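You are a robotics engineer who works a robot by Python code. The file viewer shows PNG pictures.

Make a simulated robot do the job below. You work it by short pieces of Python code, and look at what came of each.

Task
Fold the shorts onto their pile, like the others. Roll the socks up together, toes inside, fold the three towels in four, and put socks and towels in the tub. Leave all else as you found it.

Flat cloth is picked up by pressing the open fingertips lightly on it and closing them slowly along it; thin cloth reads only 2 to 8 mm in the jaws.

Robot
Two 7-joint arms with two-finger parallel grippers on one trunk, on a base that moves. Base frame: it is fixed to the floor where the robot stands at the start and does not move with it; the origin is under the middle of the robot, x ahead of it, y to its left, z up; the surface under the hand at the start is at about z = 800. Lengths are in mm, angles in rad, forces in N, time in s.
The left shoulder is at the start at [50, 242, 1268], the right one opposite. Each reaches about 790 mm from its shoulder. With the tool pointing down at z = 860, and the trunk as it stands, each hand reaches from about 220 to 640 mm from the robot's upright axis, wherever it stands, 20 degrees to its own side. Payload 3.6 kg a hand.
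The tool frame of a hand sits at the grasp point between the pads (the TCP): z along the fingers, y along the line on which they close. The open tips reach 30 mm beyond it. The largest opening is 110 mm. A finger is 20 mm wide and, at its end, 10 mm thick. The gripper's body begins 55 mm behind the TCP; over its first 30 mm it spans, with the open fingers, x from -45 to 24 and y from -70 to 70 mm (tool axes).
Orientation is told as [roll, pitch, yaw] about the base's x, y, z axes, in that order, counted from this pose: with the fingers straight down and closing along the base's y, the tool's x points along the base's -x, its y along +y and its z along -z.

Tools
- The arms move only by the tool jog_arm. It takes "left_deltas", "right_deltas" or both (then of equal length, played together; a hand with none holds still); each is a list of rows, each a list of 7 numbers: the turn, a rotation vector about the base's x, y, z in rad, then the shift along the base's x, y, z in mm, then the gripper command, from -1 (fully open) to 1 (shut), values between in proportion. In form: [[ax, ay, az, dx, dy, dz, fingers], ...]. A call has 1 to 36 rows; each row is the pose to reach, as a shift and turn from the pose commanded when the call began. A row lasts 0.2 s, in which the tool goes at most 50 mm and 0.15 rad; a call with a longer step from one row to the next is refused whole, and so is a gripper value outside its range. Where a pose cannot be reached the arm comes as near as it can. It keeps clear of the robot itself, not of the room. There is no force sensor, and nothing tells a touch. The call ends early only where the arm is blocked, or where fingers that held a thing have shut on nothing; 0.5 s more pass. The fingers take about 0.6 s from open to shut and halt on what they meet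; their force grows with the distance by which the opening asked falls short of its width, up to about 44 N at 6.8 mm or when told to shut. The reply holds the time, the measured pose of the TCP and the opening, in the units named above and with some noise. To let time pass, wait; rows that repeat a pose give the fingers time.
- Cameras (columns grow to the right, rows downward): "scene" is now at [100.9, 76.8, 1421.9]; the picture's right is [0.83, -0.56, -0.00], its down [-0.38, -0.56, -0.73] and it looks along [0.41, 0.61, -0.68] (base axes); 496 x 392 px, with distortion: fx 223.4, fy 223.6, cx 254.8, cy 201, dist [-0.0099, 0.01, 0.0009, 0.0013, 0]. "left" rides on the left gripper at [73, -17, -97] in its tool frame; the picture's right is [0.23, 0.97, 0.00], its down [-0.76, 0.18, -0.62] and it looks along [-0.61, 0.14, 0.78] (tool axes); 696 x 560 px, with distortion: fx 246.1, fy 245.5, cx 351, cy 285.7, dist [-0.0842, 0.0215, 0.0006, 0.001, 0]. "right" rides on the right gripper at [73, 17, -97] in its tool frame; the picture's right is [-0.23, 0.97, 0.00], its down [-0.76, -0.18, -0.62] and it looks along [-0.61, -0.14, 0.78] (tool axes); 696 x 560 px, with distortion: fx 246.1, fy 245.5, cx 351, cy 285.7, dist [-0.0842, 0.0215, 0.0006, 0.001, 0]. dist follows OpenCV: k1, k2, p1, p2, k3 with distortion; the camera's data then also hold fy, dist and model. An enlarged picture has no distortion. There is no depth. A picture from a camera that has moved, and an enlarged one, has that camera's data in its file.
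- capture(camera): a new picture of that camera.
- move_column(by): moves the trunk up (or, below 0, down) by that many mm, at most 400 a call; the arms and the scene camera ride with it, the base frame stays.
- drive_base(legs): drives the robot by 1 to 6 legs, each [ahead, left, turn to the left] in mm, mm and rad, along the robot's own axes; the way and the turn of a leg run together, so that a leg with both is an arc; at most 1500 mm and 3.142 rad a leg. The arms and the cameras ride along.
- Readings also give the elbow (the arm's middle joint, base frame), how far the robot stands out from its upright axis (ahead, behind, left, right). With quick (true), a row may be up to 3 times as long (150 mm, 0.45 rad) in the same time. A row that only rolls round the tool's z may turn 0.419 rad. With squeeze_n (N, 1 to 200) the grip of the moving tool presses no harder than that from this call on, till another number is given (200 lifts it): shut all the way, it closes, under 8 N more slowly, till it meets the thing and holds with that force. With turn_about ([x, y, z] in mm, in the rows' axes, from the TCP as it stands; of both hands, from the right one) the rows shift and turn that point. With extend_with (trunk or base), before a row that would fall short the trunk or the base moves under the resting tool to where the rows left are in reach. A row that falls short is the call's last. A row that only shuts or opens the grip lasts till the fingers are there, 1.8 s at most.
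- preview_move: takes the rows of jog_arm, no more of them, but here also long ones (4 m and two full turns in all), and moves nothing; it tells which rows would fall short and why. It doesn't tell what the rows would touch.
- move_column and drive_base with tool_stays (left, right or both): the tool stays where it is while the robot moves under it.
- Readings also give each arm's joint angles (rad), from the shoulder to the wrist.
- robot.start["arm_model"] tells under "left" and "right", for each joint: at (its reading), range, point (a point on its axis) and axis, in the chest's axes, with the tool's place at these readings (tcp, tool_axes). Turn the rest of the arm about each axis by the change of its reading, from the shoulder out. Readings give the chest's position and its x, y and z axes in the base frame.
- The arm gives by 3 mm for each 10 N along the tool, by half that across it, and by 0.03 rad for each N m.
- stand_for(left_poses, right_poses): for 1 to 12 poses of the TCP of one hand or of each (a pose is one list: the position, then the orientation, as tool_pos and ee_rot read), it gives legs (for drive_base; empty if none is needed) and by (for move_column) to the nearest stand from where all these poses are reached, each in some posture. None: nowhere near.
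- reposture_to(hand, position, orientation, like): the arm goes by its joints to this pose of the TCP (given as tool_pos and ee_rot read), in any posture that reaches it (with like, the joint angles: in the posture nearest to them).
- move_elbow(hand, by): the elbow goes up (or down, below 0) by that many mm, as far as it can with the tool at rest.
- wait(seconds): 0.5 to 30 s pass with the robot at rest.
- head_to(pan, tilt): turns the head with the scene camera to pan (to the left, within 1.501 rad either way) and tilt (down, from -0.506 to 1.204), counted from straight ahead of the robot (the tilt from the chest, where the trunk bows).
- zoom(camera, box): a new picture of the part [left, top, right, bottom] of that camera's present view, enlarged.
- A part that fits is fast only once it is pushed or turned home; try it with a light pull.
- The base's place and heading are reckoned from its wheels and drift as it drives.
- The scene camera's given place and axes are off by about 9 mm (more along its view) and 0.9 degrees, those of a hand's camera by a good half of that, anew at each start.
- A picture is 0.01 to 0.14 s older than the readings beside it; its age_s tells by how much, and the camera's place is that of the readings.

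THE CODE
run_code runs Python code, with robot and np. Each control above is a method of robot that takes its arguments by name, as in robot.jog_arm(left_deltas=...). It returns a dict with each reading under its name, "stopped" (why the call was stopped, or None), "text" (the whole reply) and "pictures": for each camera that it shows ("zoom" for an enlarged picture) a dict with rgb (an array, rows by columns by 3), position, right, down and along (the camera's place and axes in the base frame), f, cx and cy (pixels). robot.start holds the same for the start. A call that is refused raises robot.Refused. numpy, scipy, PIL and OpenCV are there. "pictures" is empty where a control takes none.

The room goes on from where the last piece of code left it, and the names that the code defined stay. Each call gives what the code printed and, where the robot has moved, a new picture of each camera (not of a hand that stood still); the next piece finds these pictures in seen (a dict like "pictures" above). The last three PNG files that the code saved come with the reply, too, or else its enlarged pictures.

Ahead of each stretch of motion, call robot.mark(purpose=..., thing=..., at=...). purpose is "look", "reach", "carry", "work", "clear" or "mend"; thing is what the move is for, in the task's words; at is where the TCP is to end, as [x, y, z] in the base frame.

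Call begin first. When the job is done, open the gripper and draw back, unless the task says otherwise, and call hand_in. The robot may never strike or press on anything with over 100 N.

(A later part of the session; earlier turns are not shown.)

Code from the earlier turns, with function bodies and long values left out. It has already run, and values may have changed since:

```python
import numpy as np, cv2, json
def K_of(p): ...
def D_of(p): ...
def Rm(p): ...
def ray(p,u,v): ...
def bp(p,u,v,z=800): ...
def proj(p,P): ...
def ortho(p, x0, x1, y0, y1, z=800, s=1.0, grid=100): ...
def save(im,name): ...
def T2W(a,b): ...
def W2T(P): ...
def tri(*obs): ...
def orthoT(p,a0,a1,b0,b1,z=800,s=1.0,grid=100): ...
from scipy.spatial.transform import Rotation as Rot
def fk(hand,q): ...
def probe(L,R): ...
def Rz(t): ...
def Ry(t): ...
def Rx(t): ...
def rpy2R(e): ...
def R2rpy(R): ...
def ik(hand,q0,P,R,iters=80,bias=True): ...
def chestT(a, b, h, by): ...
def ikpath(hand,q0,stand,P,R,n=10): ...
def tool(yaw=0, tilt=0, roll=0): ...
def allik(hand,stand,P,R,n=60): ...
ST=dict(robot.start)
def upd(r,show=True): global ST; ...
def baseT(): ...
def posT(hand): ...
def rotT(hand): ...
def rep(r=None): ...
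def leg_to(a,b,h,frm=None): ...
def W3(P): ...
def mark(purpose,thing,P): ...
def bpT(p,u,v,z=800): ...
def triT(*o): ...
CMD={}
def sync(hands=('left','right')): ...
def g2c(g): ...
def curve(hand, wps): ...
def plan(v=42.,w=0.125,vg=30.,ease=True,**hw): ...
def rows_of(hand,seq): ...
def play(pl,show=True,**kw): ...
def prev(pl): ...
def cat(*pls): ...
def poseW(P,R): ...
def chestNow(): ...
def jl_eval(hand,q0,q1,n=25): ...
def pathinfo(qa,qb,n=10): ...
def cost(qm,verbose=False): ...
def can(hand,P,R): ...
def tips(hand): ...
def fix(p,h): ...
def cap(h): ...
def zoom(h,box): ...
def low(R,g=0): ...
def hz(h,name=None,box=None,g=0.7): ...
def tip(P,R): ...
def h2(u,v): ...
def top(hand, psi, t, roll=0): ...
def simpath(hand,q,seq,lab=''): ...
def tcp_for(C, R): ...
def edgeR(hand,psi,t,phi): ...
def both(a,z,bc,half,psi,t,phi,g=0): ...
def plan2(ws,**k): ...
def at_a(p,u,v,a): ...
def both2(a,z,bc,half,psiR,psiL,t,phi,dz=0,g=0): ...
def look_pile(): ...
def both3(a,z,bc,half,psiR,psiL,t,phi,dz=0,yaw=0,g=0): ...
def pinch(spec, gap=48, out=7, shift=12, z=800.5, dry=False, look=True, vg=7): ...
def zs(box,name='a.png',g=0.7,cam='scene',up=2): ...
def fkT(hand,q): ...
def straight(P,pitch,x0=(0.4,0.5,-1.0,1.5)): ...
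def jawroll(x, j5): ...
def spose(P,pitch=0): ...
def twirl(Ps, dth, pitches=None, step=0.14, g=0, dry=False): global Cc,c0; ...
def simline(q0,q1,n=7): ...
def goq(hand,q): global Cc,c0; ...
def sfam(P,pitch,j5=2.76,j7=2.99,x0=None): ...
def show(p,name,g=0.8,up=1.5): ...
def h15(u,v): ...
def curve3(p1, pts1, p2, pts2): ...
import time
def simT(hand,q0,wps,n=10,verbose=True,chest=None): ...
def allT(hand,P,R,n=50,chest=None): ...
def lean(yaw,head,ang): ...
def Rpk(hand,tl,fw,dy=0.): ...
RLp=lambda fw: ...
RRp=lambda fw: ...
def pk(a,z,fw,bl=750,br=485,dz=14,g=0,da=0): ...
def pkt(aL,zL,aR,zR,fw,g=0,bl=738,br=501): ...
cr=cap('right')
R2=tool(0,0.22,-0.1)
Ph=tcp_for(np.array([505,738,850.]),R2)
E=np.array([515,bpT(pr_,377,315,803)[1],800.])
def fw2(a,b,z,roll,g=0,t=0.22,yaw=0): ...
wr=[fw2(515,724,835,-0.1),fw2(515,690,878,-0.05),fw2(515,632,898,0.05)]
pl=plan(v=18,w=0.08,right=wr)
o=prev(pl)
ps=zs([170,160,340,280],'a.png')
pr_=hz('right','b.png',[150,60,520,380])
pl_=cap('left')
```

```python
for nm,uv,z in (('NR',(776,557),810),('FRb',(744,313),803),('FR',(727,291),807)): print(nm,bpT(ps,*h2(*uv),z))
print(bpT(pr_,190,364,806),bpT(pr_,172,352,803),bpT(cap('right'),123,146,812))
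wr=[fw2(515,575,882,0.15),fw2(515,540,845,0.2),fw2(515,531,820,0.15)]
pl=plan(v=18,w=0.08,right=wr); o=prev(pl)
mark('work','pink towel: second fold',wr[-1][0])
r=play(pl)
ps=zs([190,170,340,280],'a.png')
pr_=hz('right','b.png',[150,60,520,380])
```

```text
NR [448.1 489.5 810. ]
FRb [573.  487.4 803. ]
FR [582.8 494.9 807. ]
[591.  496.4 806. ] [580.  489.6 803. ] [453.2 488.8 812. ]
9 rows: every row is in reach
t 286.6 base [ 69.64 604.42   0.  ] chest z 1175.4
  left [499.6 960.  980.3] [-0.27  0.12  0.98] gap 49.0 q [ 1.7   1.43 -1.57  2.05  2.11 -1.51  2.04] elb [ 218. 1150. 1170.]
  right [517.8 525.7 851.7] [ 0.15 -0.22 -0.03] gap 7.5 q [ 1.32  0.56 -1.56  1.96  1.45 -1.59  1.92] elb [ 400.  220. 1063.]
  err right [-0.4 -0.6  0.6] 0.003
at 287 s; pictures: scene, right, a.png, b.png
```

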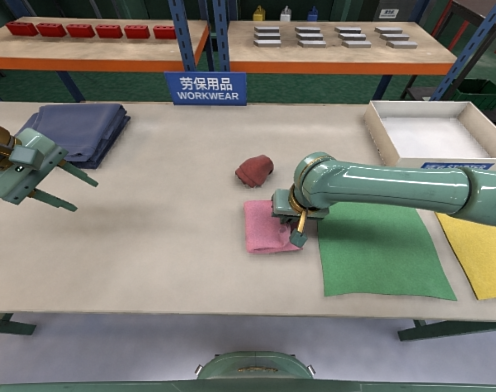

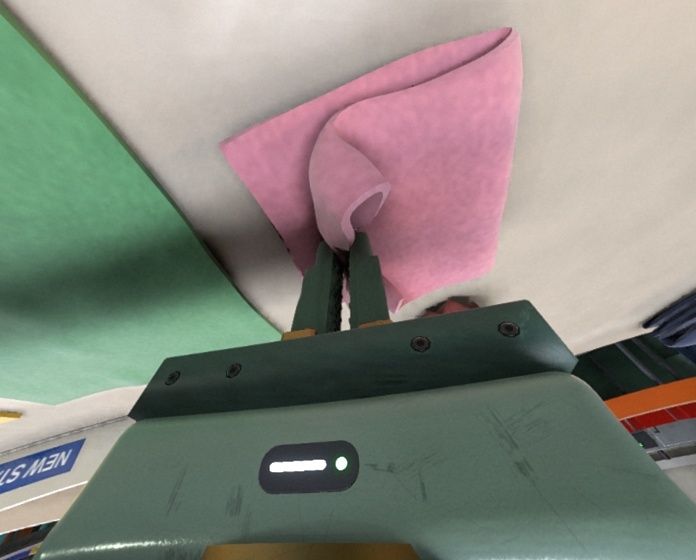

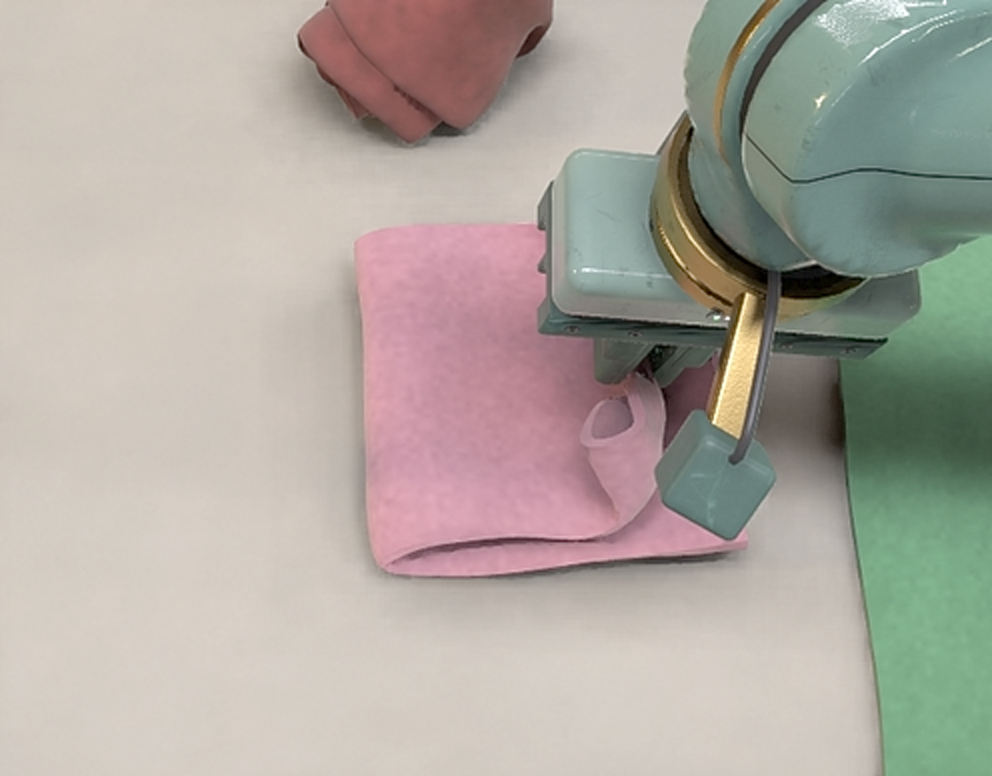

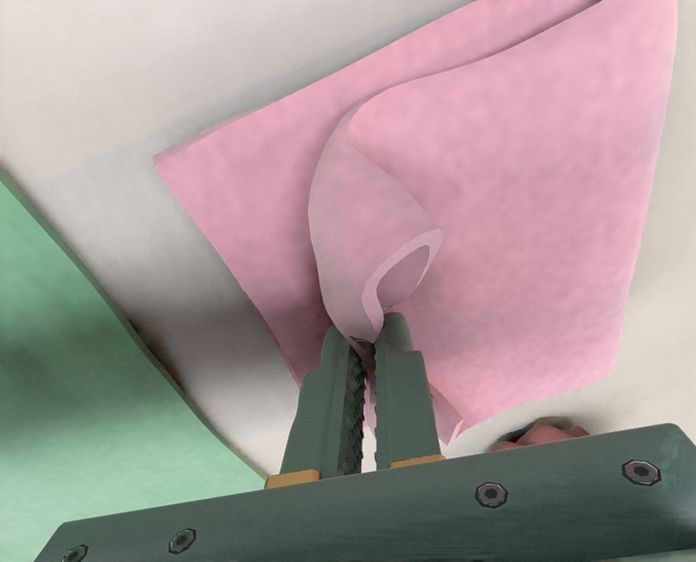

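```python
print('fold',bpT(ps,*h2(362,350),810),bpT(ps,*h2(378,562),810),bpT(ps,*h2(356,245),812))
print('near top',bpT(ps,*h2(560,538),815),'near bottom',bpT(ps,*h2(560,563),806))
pl=plan(v=10,w=0.08,right=[fw2(507,530,818,0.05)])
mark('work','pink towel: second fold',CMD['right'][0])
r=play(pl,show=False)
pl=plan(v=10,vg=11,w=0.08,right=[fw2(507,520,818,-0.03,g=32)],ease=False)
r=play(pl,show=False)
wr=[fw2(507,490,816,-0.08,g=32),fw2(507,466,817,-0.08,g=32),fw2(505,450,870,-0.05,g=40)]
pl=plan(v=16,w=0.08,right=wr); o=prev(pl)
mark('clear','pink towel',wr[-1][0])
r=play(pl)
ps=zs([190,170,340,280],'a.png')
pr_=hz('right','b.png',[250,40,620,360])
```

```text
fold [530.4 629.8 810. ] [442.3 621.9 810. ] [579.4 633.4 812. ]
near top [449.1 556.8 815. ] near bottom [443.5 556.4 806. ]
8 rows: every row is in reach
t 290.4 base [ 69.64 604.42   0.  ] chest z 1175.3
  left [499.9 960.3 980.1] [-0.27  0.12  0.98] gap 49.0 q [ 1.7   1.43 -1.57  2.05  2.11 -1.51  2.04] elb [ 218. 1150. 1170.]
  right [507.8 451.6 901.4] [-0.05 -0.22  0.02] gap 38.9 q [ 1.51  0.7  -1.62  2.11  1.68 -1.83  2.  ] elb [ 393.  183. 1116.]
  err right [-0.4  0.  -0. ] 0.004
at 290 s; pictures: scene, right, a.png, b.png
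```

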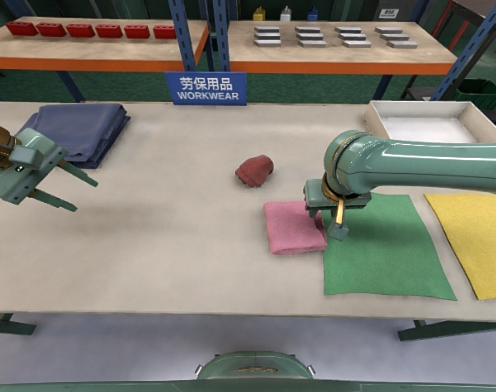

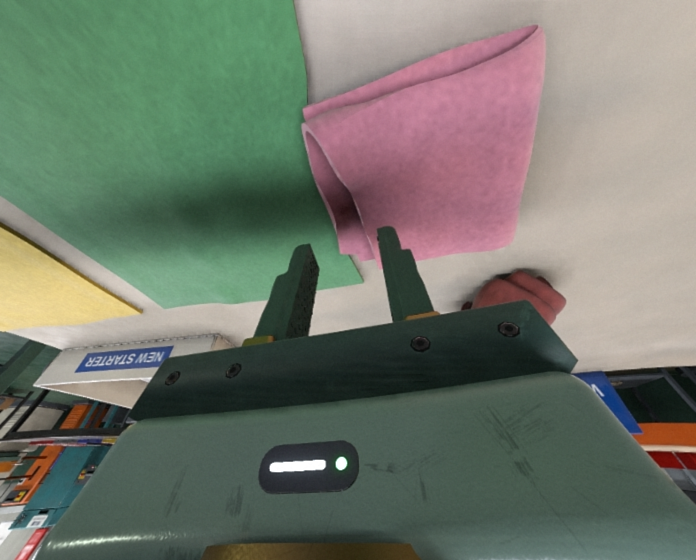

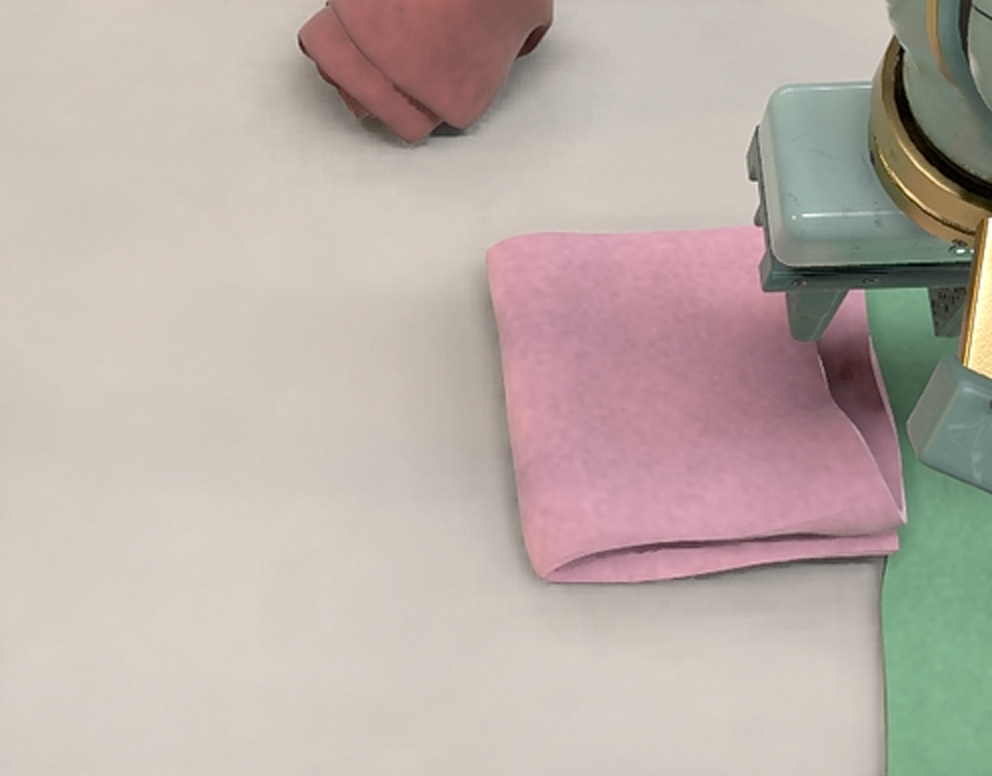

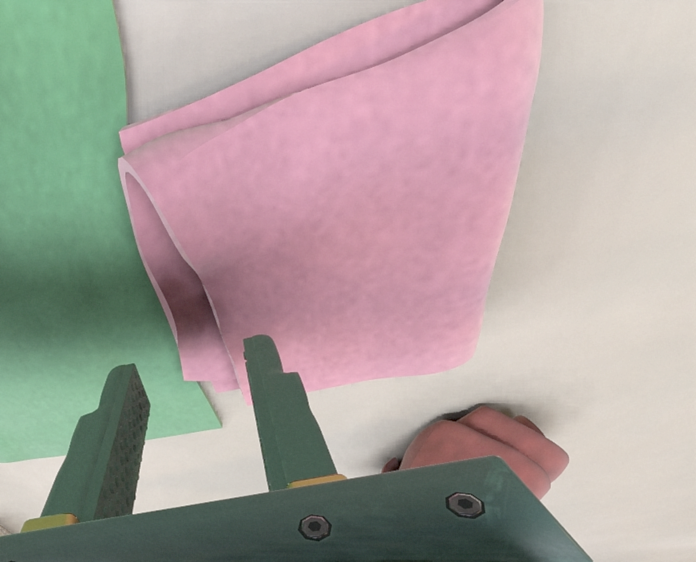

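```python
time.sleep(1.5)
ps=zs([250,180,350,270],'a.png')
pr_=hz('right','b.png',[280,90,440,290])
print(ST['right_finger_gap'])
```

```text
38.9
at 290 s; pictures: a.png, b.png
```

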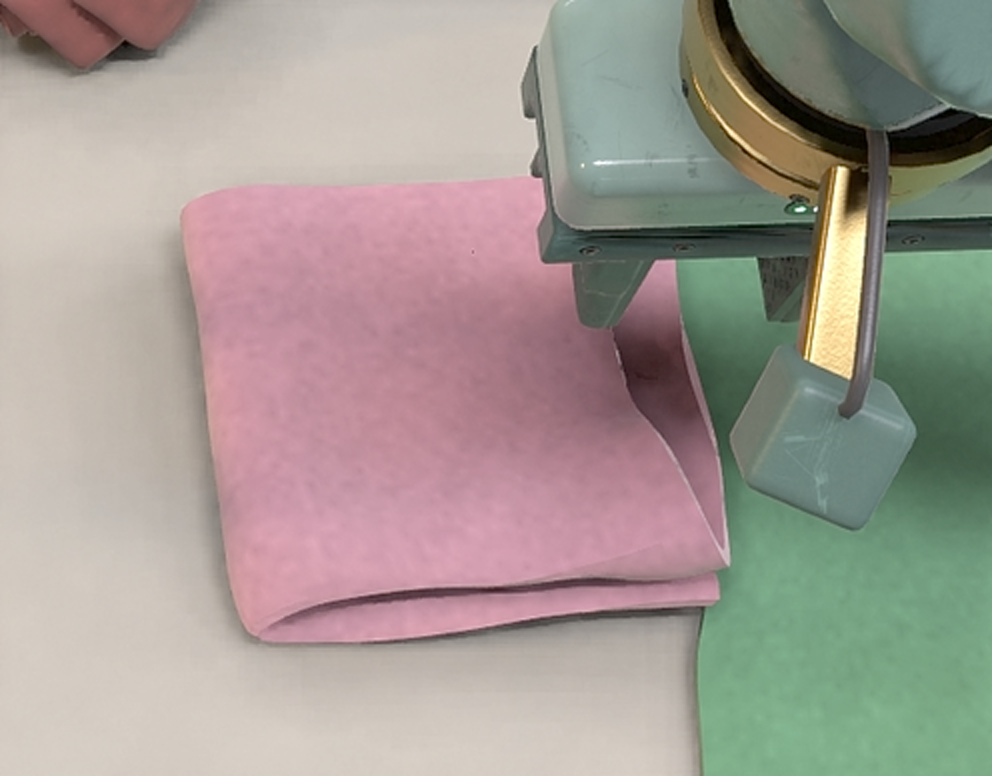

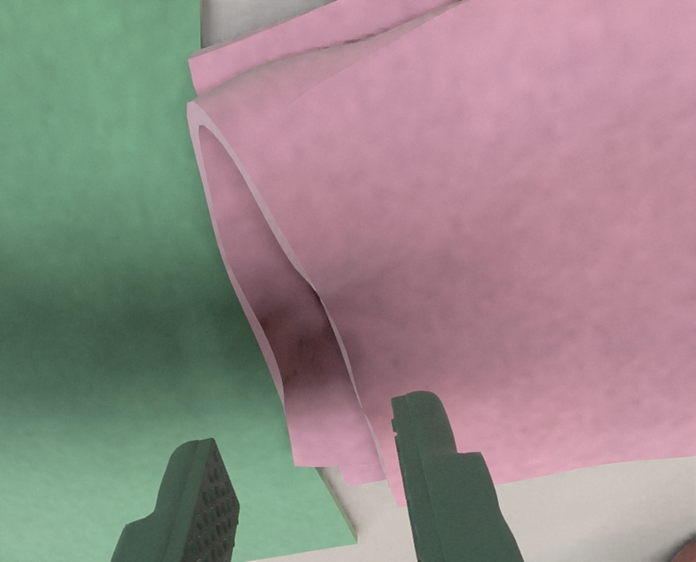

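```python
print('kink',triT((ps,*h2(637,408)),(pr_,315,288)))
print('top near corner',triT((ps,*h2(728,565)),(pr_,188,105)))
print('bottom near corner',triT((ps,*h2(718,600)),(pr_,189,60)))
for nm,uv,z in (('far c3',(294,465),812),('far c1',(345,485),803),('far c4',(398,505),818),('green far left',(356,542),803),('green edge near',(201,30),803)):
    print(nm,bpT(pr_,*uv,z))
print('fold',bpT(ps,*h2(205,400),812),bpT(ps,*h2(245,625),810),bpT(ps,*h2(183,215),812))
```

```text
kink (array([494.1, 455.6, 834.9]), array([1.1, 1.1]))
top near corner (array([460.1, 431. , 805.1]), array([2.2, 2.2]))
bottom near corner (array([454.5, 431.9, 793.7]), array([2.2, 2.2]))
far c3 [572.2 429.6 812. ]
far c1 [595.4 443.8 803. ]
far c4 [594.8 463.5 818. ]
green far left [631.  441.6 803. ]
green edge near [449.  440.6 803. ]
fold [508.3 574.8 812. ] [439.5 565.9 810. ] [574.2 579.6 812. ]
at 290 s; pictures: none, as the robot has not moved
```

```python
wr=[fw2(510,493,856,0,g=60),fw2(510,493,811,0,g=60)]
pl=plan(v=18,w=0.08,right=wr); o=prev(pl)
mark('mend','pink towel: slide it clear of the green one',fw2(510,545,811,0)[0])
r=play(pl)
pr_=hz('right','b.png',[150,60,560,380])
```

```text
7 rows: every row is in reach
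t 292.2 base [ 69.64 604.42   0.  ] chest z 1175.5
  left [499.5 960.3 980.2] [-0.27  0.12  0.98] gap 49.0 q [ 1.7   1.43 -1.57  2.05  2.11 -1.51  2.04] elb [ 218. 1150. 1170.]
  right [513.3 493.3 845.5] [-0.   -0.22  0.  ] gap 60.0 q [ 1.38  0.58 -1.63  1.97  1.5  -1.71  1.97] elb [ 402.  215. 1075.]
  err right [0.1 0.3 3. ] 0.002
at 292 s; pictures: scene, right, b.png
```

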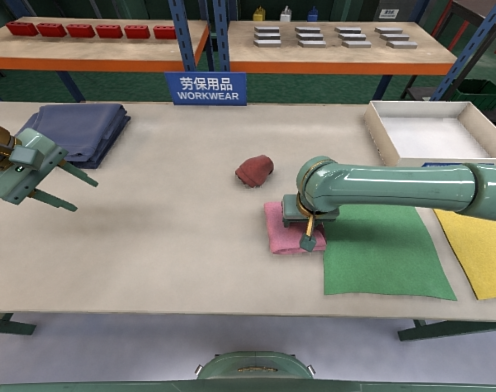

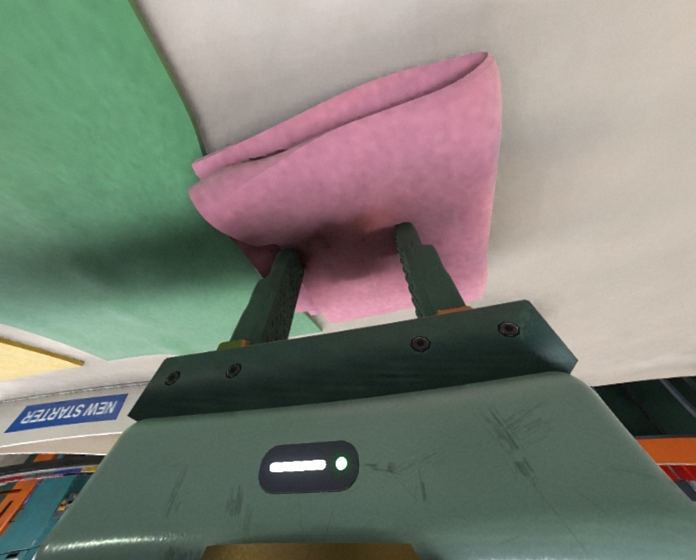

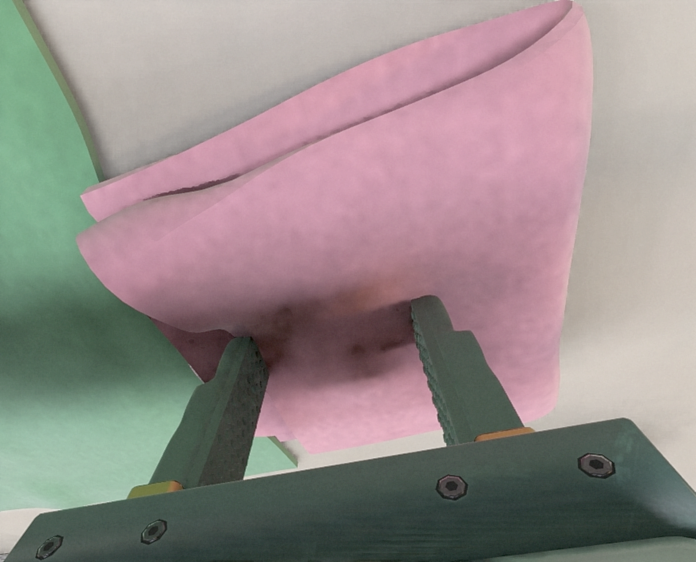

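```python
wr=[fw2(510,540,812,0,g=60)]
pl=plan(v=12,w=0.08,right=wr)
r=play(pl,show=False)
wr=[fw2(510,540,850,0,g=60),fw2(490,470,930,0,g=52)]
pl=plan(v=26,w=0.08,right=wr); o=prev(pl)
mark('clear','pink towel',wr[-1][0])
r=play(pl)
ps=zs([220,180,350,280],'a.png')
pr_=hz('right','b.png',[300,80,600,330])
```

```text
7 rows: every row is in reach
t 295.4 base [ 69.67 604.51   0.  ] chest z 1175.1
  left [499.8 960.3 980.2] [-0.27  0.12  0.98] gap 49.0 q [ 1.7   1.43 -1.57  2.05  2.11 -1.51  2.04] elb [ 218. 1150. 1170.]
  right [492.5 469.5 961.7] [ 0.   -0.22  0.  ] gap 51.0 q [ 1.64  0.7  -1.56  2.2   1.87 -1.89  2.1 ] elb [ 400.  184. 1149.]
  err right [-0.7 -0.5  0.2] 0.006
at 295 s; pictures: scene, right, a.png, b.png
```

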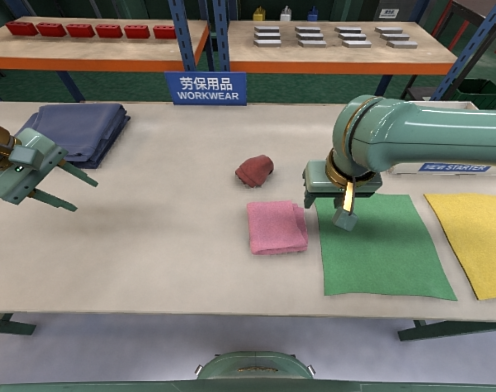

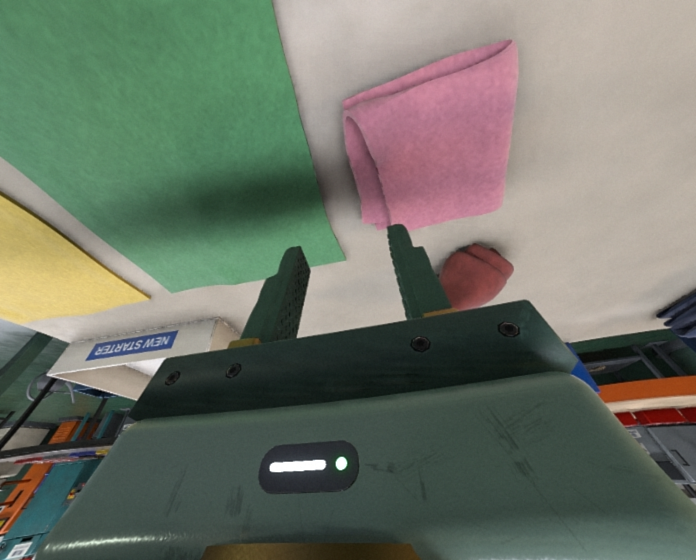

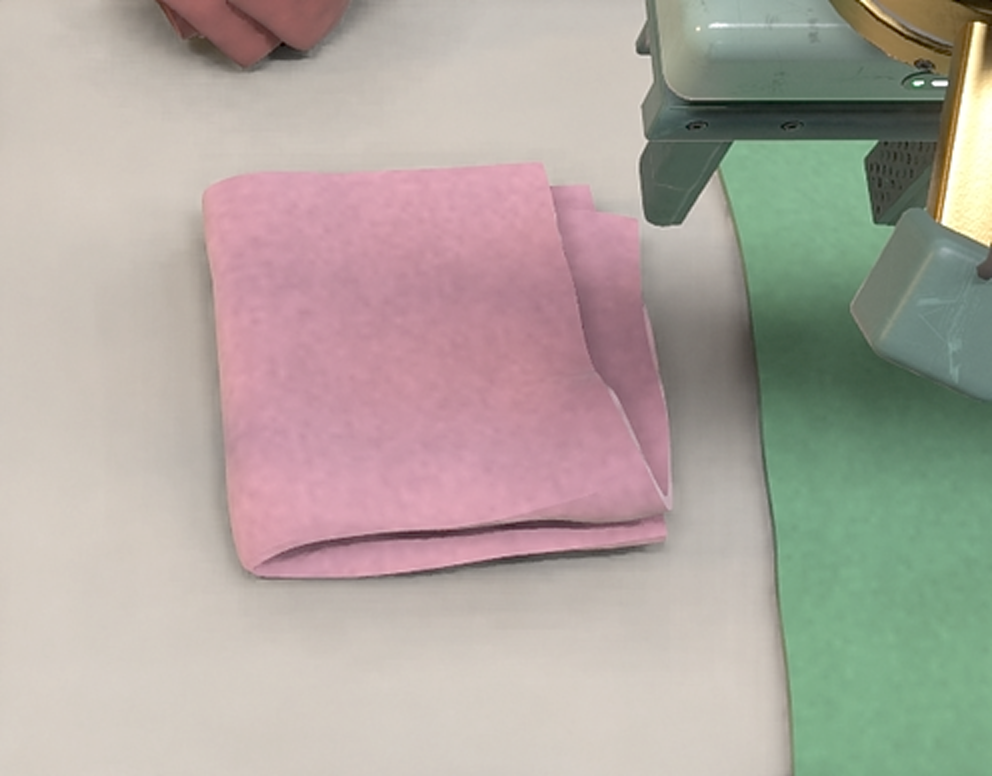

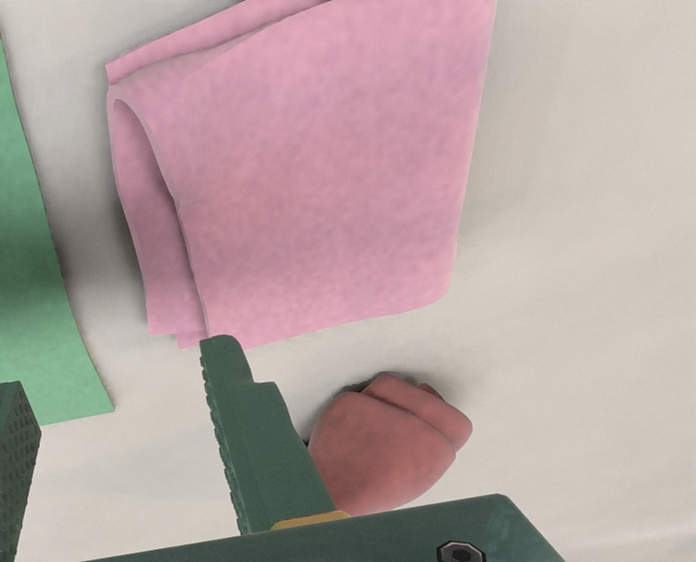

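```python
print('L3',triT((ps,*h2(638,220)),(pr_,148,332)))
print('L2',triT((ps,*h2(590,186)),(pr_,178,347)))
print('L4',bpT(ps,*h2(542,165),817))
print('kink',triT((ps,*h2(603,380)),(pr_,175,200)))
print('fold far',bpT(ps,*h2(204,200),812),bpT(pr_,448,295,812),'fold near',bpT(ps,*h2(245,565),812))
print('near right',triT((ps,*h2(669,508)),(pr_,108,92)),triT((ps,*h2(665,540)),(pr_,106,65)))
pr_=hz('right','b.png',[335,150,425,245])
ps=zs([275,195,315,235],'a.png')
```

```text
L3 (array([551.2, 478.4, 835.1]), array([2.3, 2.3]))
L2 (array([569. , 491.5, 829.3]), array([2.2, 2.2]))
L4 [584.2 505.7 817. ]
kink (array([491.3, 498.8, 835.6]), array([3.1, 3.1]))
fold far [572.7 625.5 812. ] [589.1 635.1 812. ] fold near [436.8 610.2 812. ]
near right (array([457. , 480. , 814.2]), array([3.1, 3.1])) (array([451.1, 480.6, 804.1]), array([3.6, 3.6]))
at 295 s; pictures: b.png, a.png
```

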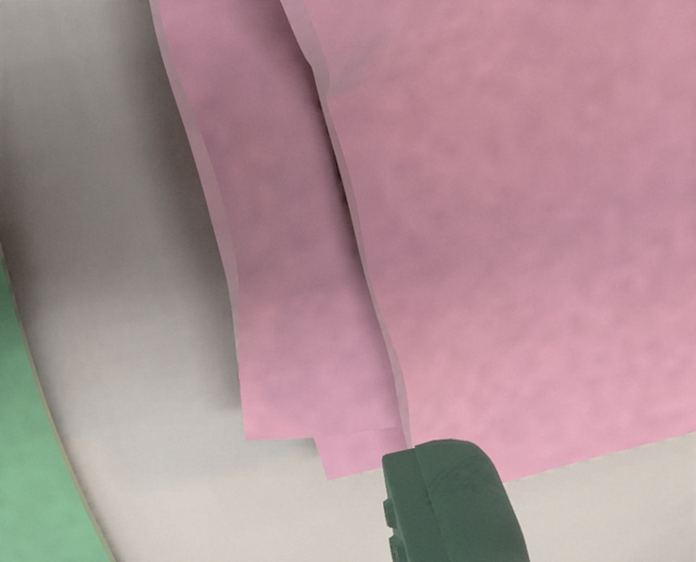

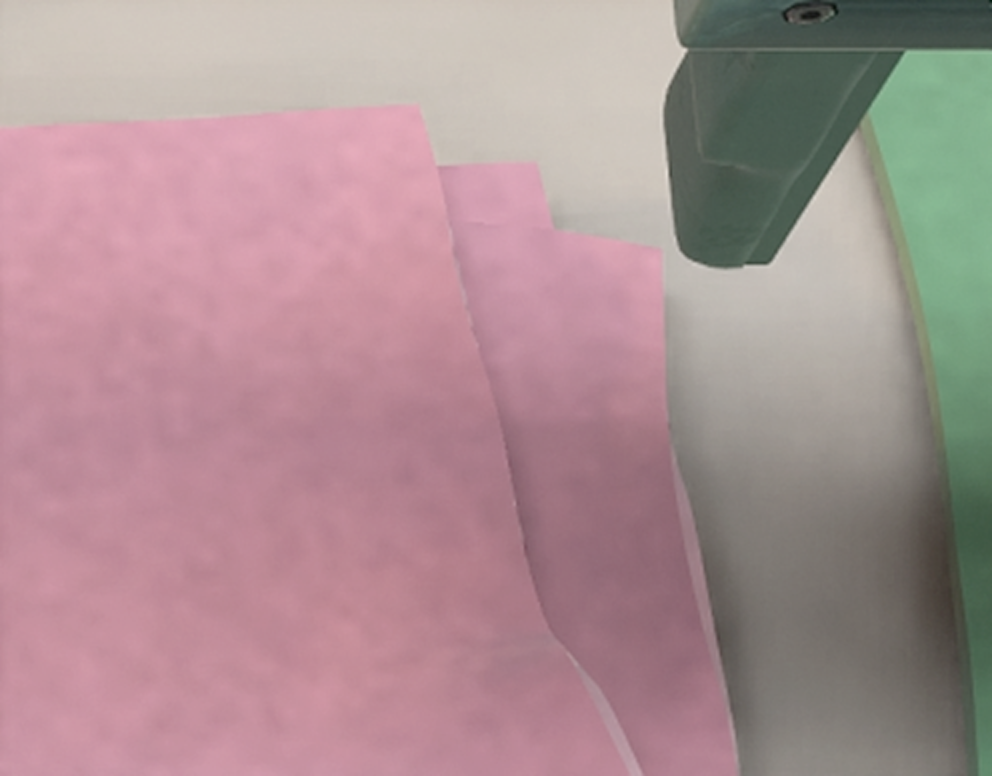

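```python
lg=leg_to(66,302,0); print(lg)
mark('reach','green towel',[350,178,830])
upd(robot.drive_base(legs=[lg])); sync()
qL=np.array(ST['left_joint angles']); qR=np.array(ST['right_joint angles'])
p=cap('scene'); ps=zs([150,160,400,320],'a.png')
save(orthoT(ps,300,760,-60,560,z=803,s=1.5,grid=50),'b.png')
```

```text
[-3.823217525196723, -302.5116273595124, -0.0010000000000000009]
t 297.7 base [ 60.4  297.53  -0.  ] chest z 1175.1
  left [493.1 655.9 979.7] [-0.27  0.13  0.99] gap 49.0 q [ 1.7   1.43 -1.57  2.05  2.11 -1.51  2.04] elb [ 210.  843. 1170.]
  right [488.8 165.7 961.5] [ 0.   -0.22  0.01] gap 51.0 q [ 1.64  0.7  -1.56  2.2   1.87 -1.89  2.1 ] elb [ 398. -122. 1149.]
at 298 s; pictures: scene, right, left, a.png, b.png
```

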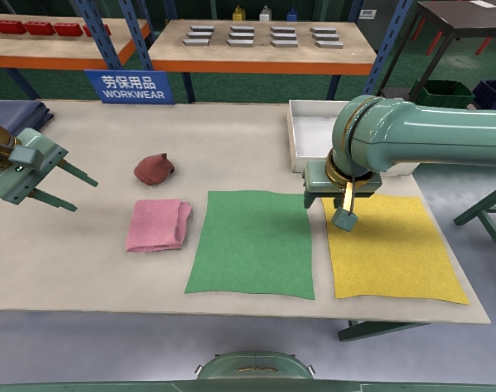

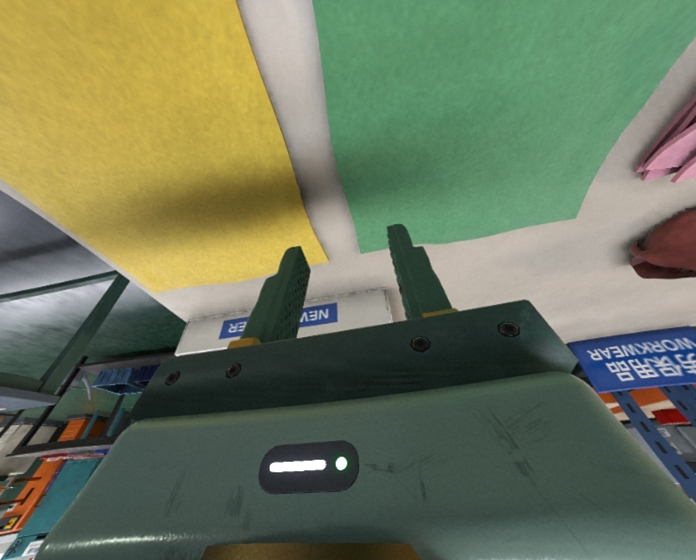

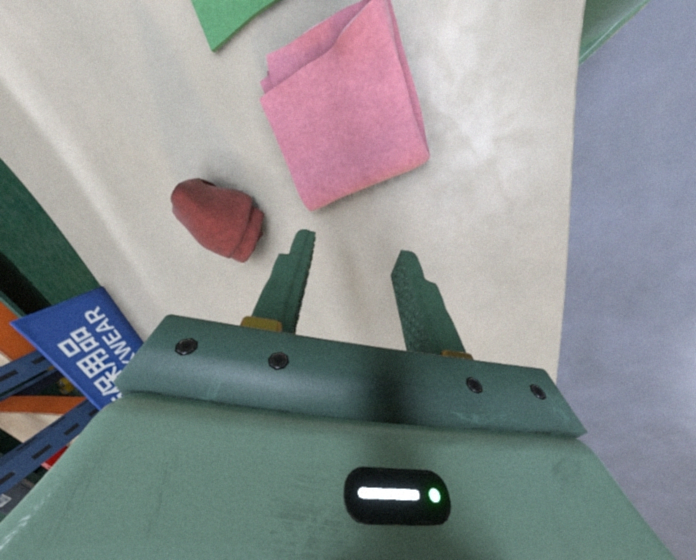

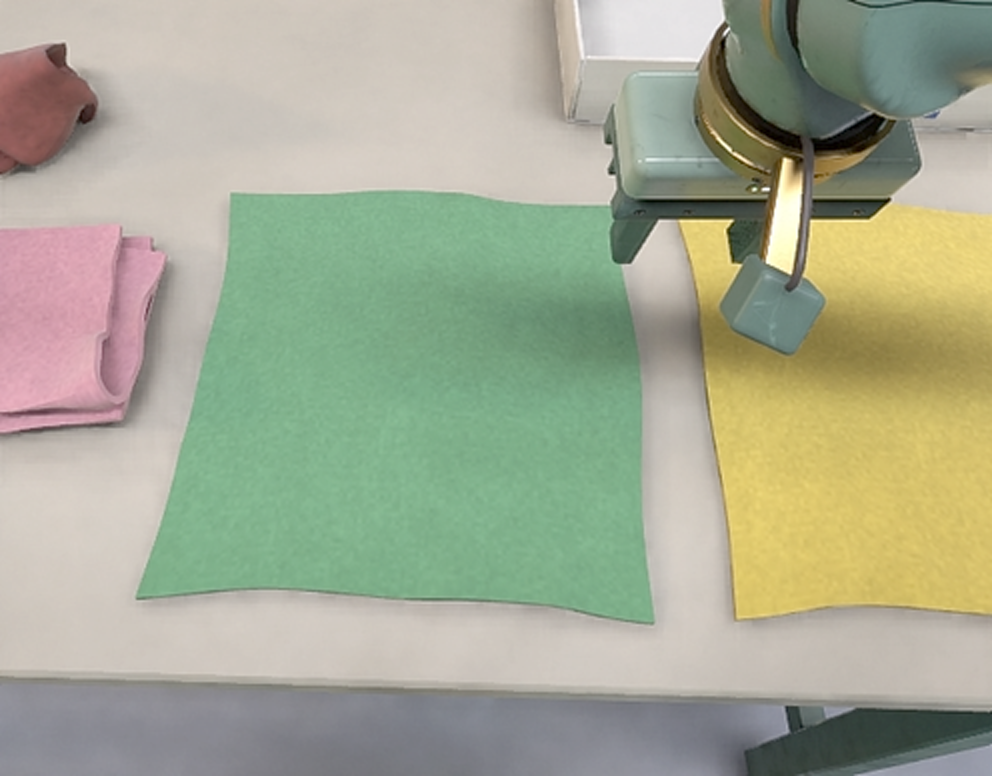

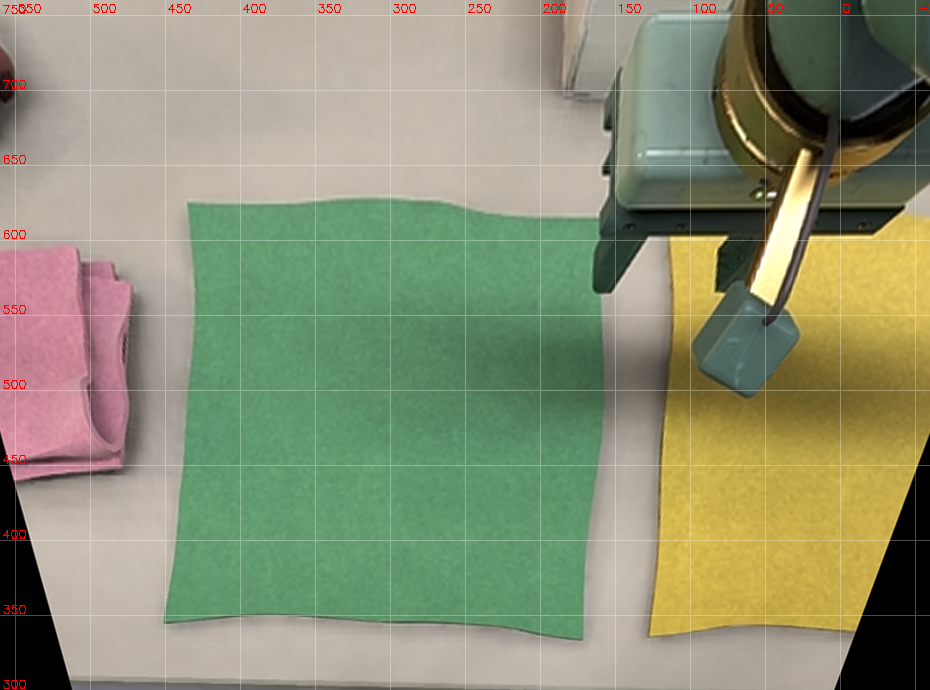

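```python
def Rg(hand,tl,fw,dy=0.):
    # camera on the outer side, jaws close along a; tl lean inward, fw lean forward (near finger lower when fw>0)
    base=Rz(dy)@(tool(-1.57,tl) if hand=='left' else tool(1.57,tl))
    return Rot.from_rotvec([0,-fw,0]).as_matrix()@base
print(np.round(Rg('left',0.3,0.07),2))
for tl in (0.25,0.45):
  for h,q,b in (('left',qL,428),('right',qR,192)):
    wps=[(tcp_for(np.array([a,b,z],float),Rg(h,tl,fw)),Rg(h,tl,fw)) for a,z,fw in ((362,860,0.07),(362,801,0.07),(400,870,0.05),(485,905,-0.1),(590,815,-0.4),(640,820,-0.1))]
    simT(h,q,wps,n=16)
```

```text
[[ 0.02  1.    0.07]
 [ 0.96  0.   -0.3 ]
 [-0.29  0.07 -0.95]]
left [360. 426. 891.] q [ 1.35  0.88 -1.63  2.47  1.52 -1.57  0.54] err 26.2 elb [ 343.  762. 1088.] wr [ 360.  473. 1069.]
left [360. 426. 832.] q [ 1.09  0.87 -1.58  2.42  1.32 -1.55  0.44] err 0.3 elb [ 318.  760. 1039.] wr [ 347.  473. 1016.]
left [398. 426. 902.] q [ 1.29  0.86 -1.45  2.4   1.68 -1.65  0.43] err 0.3 elb [ 343.  758. 1078.] wr [ 389.  473. 1085.]
left [488. 426. 936.] q [ 1.45  0.75 -1.4   1.99  2.08 -1.72  0.17] err 0.1 elb [ 378.  732. 1107.] wr [ 506.  473. 1120.]
left [602. 426. 844.] q [ 1.35  0.32 -1.36  0.94  2.31 -1.97 -0.29] err 0.1 elb [ 425.  611. 1065.] wr [ 674.  473. 1014.]
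left [643. 426. 851.] q [ 1.3   0.36 -1.21  1.08  1.93 -1.78 -0.37] err 0.0 elb [ 416.  626. 1054.] wr [ 661.  473. 1035.]
right [360. 194. 891.] q [ 1.28  0.78 -1.56  2.47  1.54 -1.68  0.64] err 13.1 elb [ 360. -142. 1068.] wr [ 354.  148. 1072.]
right [360. 194. 832.] q [ 1.08  0.78 -1.57  2.39  1.33 -1.61  0.52] err 0.4 elb [ 334. -142. 1026.] wr [ 347.  147. 1016.]
right [398. 194. 902.] q [ 1.29  0.77 -1.46  2.38  1.67 -1.69  0.51] err 0.2 elb [ 362. -141. 1071.] wr [ 389.  147. 1085.]
right [488. 194. 936.] q [ 1.45  0.68 -1.4   1.97  2.06 -1.72  0.23] err 0.1 elb [ 392. -118. 1105.] wr [ 507.  147. 1120.]
right [602. 194. 844.] q [ 1.35  0.27 -1.35  0.92  2.29 -1.96 -0.27] err 0.1 elb [4.290e+02 1.000e+00 1.063e+03] wr [ 674.  147. 1014.]
right [643. 194. 851.] q [ 1.3   0.32 -1.21  1.07  1.92 -1.77 -0.34] err 0.0 elb [ 422.  -14. 1054.] wr [ 661.  147. 1035.]
left [360. 432. 891.] q [ 1.28  1.06 -1.61  2.47  1.41 -1.24  0.24] err 31.1 elb [ 298.  798. 1093.] wr [ 362.  518. 1055.]
left [360. 432. 832.] q [ 0.98  1.03 -1.5   2.41  1.24 -1.21  0.14] err 0.3 elb [ 276.  792. 1047.] wr [ 348.  515. 1003.]
left [398. 432. 901.] q [ 1.15  1.01 -1.35  2.41  1.61 -1.37  0.14] err 0.3 elb [ 300.  790. 1073.] wr [ 390.  515. 1072.]
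left [488. 432. 936.] q [ 1.32  0.86 -1.29  2.    2.06 -1.54 -0.03] err 0.1 elb [ 349.  758. 1090.] wr [ 505.  515. 1106.]
left [602. 432. 844.] q [ 1.28  0.4  -1.26  0.98  2.34 -1.87 -0.39] err 0.1 elb [ 411.  637. 1050.] wr [ 669.  515. 1001.]
left [643. 432. 851.] q [ 1.21  0.42 -1.08  1.09  1.99 -1.7  -0.51] err 0.0 elb [ 402.  645. 1038.] wr [ 660.  515. 1021.]
right [360. 188. 891.] q [ 1.14  0.96 -1.46  2.47  1.41 -1.38  0.34] err 25.2 elb [ 312. -182. 1062.] wr [ 360.  104. 1056.]
right [360. 188. 832.] q [ 0.91  0.93 -1.42  2.4   1.23 -1.31  0.22] err 0.3 elb [ 287. -177. 1023.] wr [ 348.  105. 1003.]
right [398. 188. 901.] q [ 1.1   0.92 -1.3   2.4   1.59 -1.45  0.24] err 0.2 elb [ 317. -174. 1055.] wr [ 390.  105. 1072.]
right [488. 188. 936.] q [ 1.3   0.79 -1.26  2.    2.03 -1.57  0.05] err 0.1 elb [ 362. -145. 1081.] wr [ 505.  105. 1106.]
right [602. 188. 844.] q [ 1.27  0.36 -1.24  0.98  2.31 -1.86 -0.36] err 0.1 elb [ 415.  -27. 1047.] wr [ 669.  105. 1002.]
right [643. 188. 851.] q [ 1.21  0.38 -1.08  1.09  1.96 -1.69 -0.48] err 0.0 elb [ 407.  -35. 1036.] wr [ 660.  105. 1021.]
at 298 s; pictures: none, as the robot has not moved
```

```python
def gp(h,a,b,z,fw,g,tl=0.22,dy=0.):
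    R=Rg(h,tl,fw,dy); return (tcp_for(np.array([a,b,z],float),R),R,g)
wl=[(np.array([470,545,945.]),lean(-0.3,-1.2,0.25),46),gp('left',382,436,850,0.06,46)]
wr=[(np.array([450,175,925.]),lean(0.8,0.8,0.22),46),gp('right',378,186,850,0.06,46)]
pl=plan(v=40,w=0.14,left=wl,right=wr); o=prev(pl)
if 'every row' in o['text']:
    mark('reach','green towel: near corners',wr[-1][0])
    r=play(pl)
    pl_=hz('left','a.png',[200,90,520,350]); pr_=hz('right','b.png',[180,90,500,350])
```

```text
20 rows: every row is in reach
t 302.1 base [ 60.37 297.43  -0.  ] chest z 1175.5
  left [379.6 431.1 882.3] [ 0.06 -0.22 -1.58] gap 46.1 q [ 1.38  0.88 -1.65  2.44  1.55 -1.55  0.47] elb [ 346.  760. 1094.]
  right [376.5 188.  881.5] [-0.06 -0.22  1.58] gap 44.9 q [ 1.23  0.78 -1.51  2.43  1.57 -1.71  0.58] elb [ 355. -143. 1058.]
  err left [-0.5 -1.7  0.9] 0.001
  err right [ 0.4 -1.2  0.1] 0.005
at 302 s; pictures: scene, right, left, a.png, b.png
```

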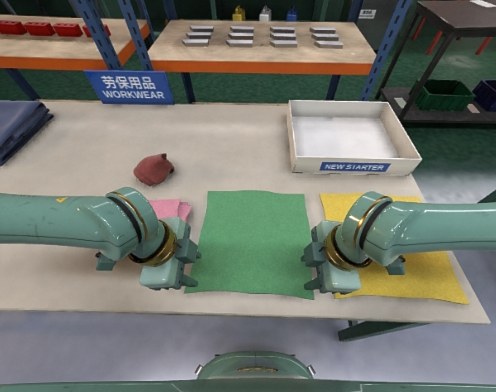

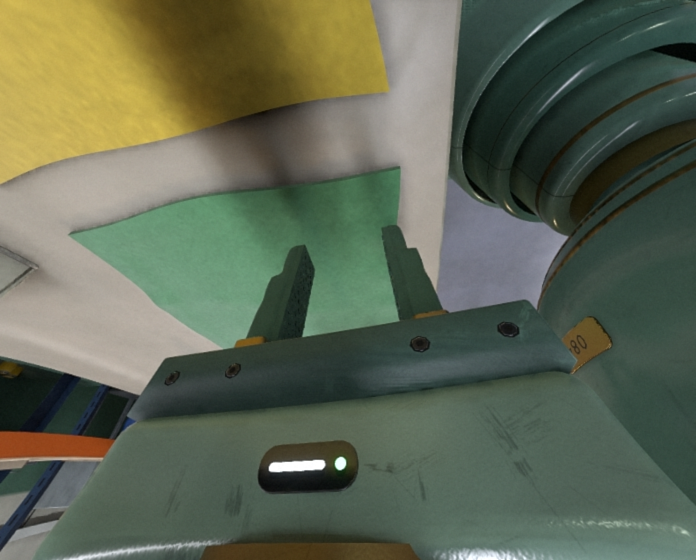

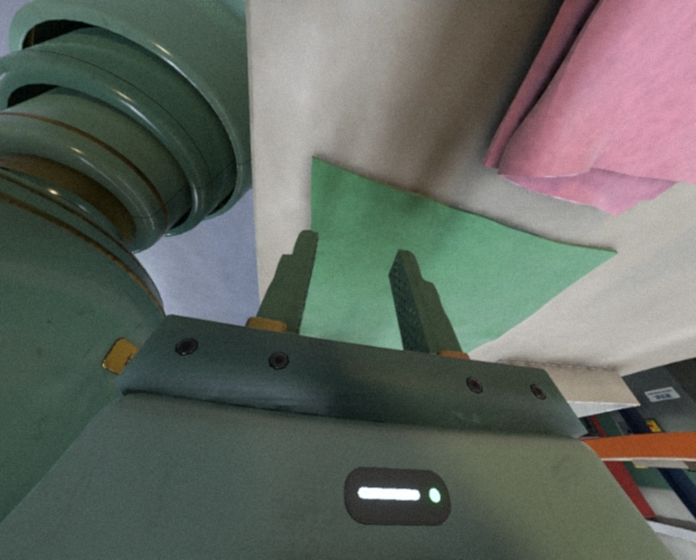

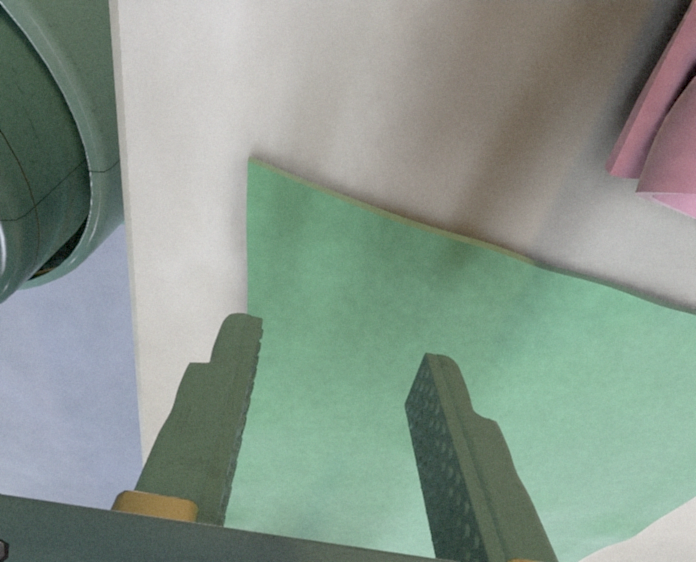

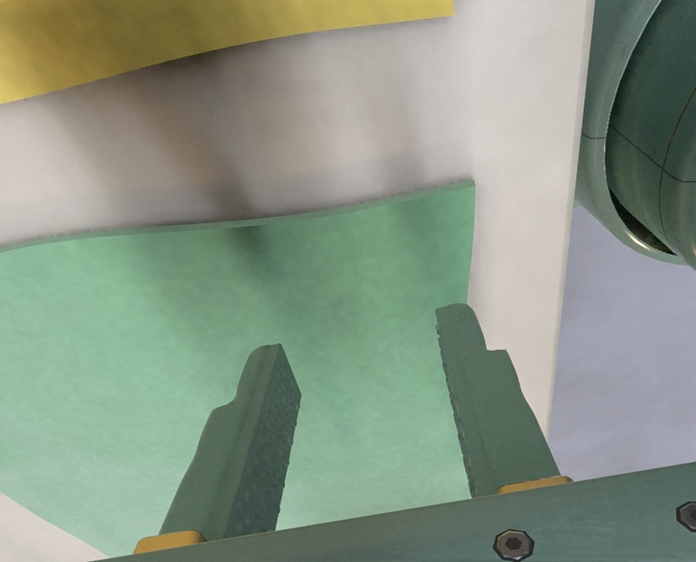

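```python
cl=cap('left'); cr=cap('right')
print('NL',bpT(pl_,249,160,803),'edge',bpT(pl_,247,220,803),bpT(pl_,247,300,803),'side',bpT(pl_,400,220,803))
print('NR',bpT(pr_,475,184,803),'edge',bpT(pr_,473,240,803),bpT(pr_,468,300,803),'side',bpT(pr_,320,214,803))
print('FL',bpT(cl,616,252,803),'FR',bpT(cr,69,235,803))
print('yellow NL',bpT(cr,388,91,803))
p=cap('scene'); ps=zs([170,170,330,310],'a.png')
print(ST['left_tool_pos'])
```

```text
NL [349.1 452.9 803. ] edge [350.3 433.8 803. ] [353.3 401.6 803. ] side [399.6 444.7 803. ]
NR [336.5 176.8 803. ] edge [338.5 196.2 803. ] [342.2 221.4 803. ] side [387.5 175.5 803. ]
FL [631.2 434.3 803. ] FR [622.8 165.7 803. ]
yellow NL [339.3 132.8 803. ]
[241.0, 521.4, 882.3]
at 302 s; pictures: a.png
```

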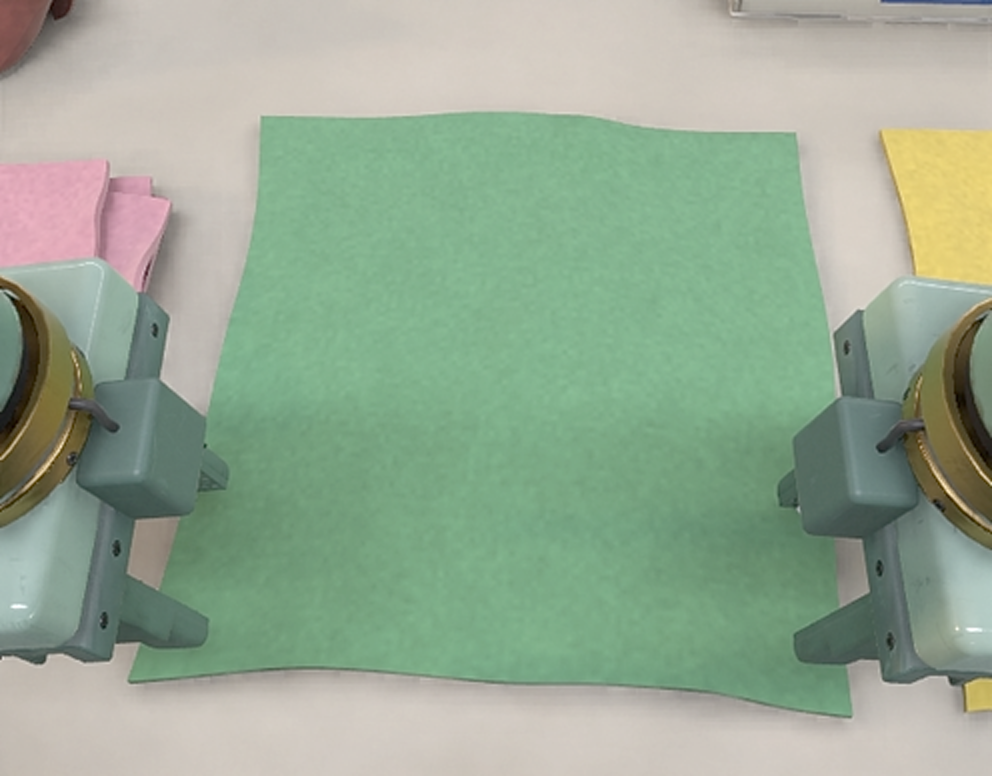

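```python
GF={'left':np.array([631.,434.]),'right':np.array([623.,166.])}
GN={'left':np.array([349.,453.]),'right':np.array([336.5,177.])}
mark('reach','green towel: near corners',[365,190,832])
r=pinch({'left':(np.array([350.,439.]),np.array([1.,0]),Rg('left',0.22,0.06)),'right':(np.array([338.,189.]),np.array([1.,0]),Rg('right',0.22,0.06))},gap=44,out=6,shift=14,z=800.5)
```

```text
5 rows: every row is in reach
t 303.6 base [ 60.44 297.31  -0.  ] chest z 1175.7
  left [364.2 434.2 833.6] [ 0.06 -0.22 -1.58] gap 42.9 q [ 1.23  0.88 -1.7   2.41  1.34 -1.49  0.44] elb [ 331.  761. 1064.]
  right [352.1 190.9 834. ] [-0.06 -0.22  1.58] gap 44.9 q [ 1.08  0.77 -1.58  2.41  1.35 -1.67  0.57] elb [ 336. -140. 1025.]
  err left [ 0.1 -1.6  1.7] 0.002
  err right [-0.  -1.3  2.1] 0.004
t 305.4 base [ 60.37 297.43  -0.  ] chest z 1175.5
  left [376.2 434.3 834.7] [ 0.06 -0.22 -1.59] gap 5.8 q [ 1.25  0.88 -1.69  2.37  1.37 -1.47  0.4 ] elb [ 333.  760. 1066.]
  right [364.6 191.2 834.8] [-0.06 -0.23  1.58] gap 5.8 q [ 1.1   0.77 -1.56  2.38  1.37 -1.64  0.52] elb [ 339. -140. 1029.]
  err left [-1.9 -1.5  2.3] 0.005
  err right [-1.5 -1.   2.4] 0.008
at 305 s; pictures: scene, right, left, left_z.png, right_z.png
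```

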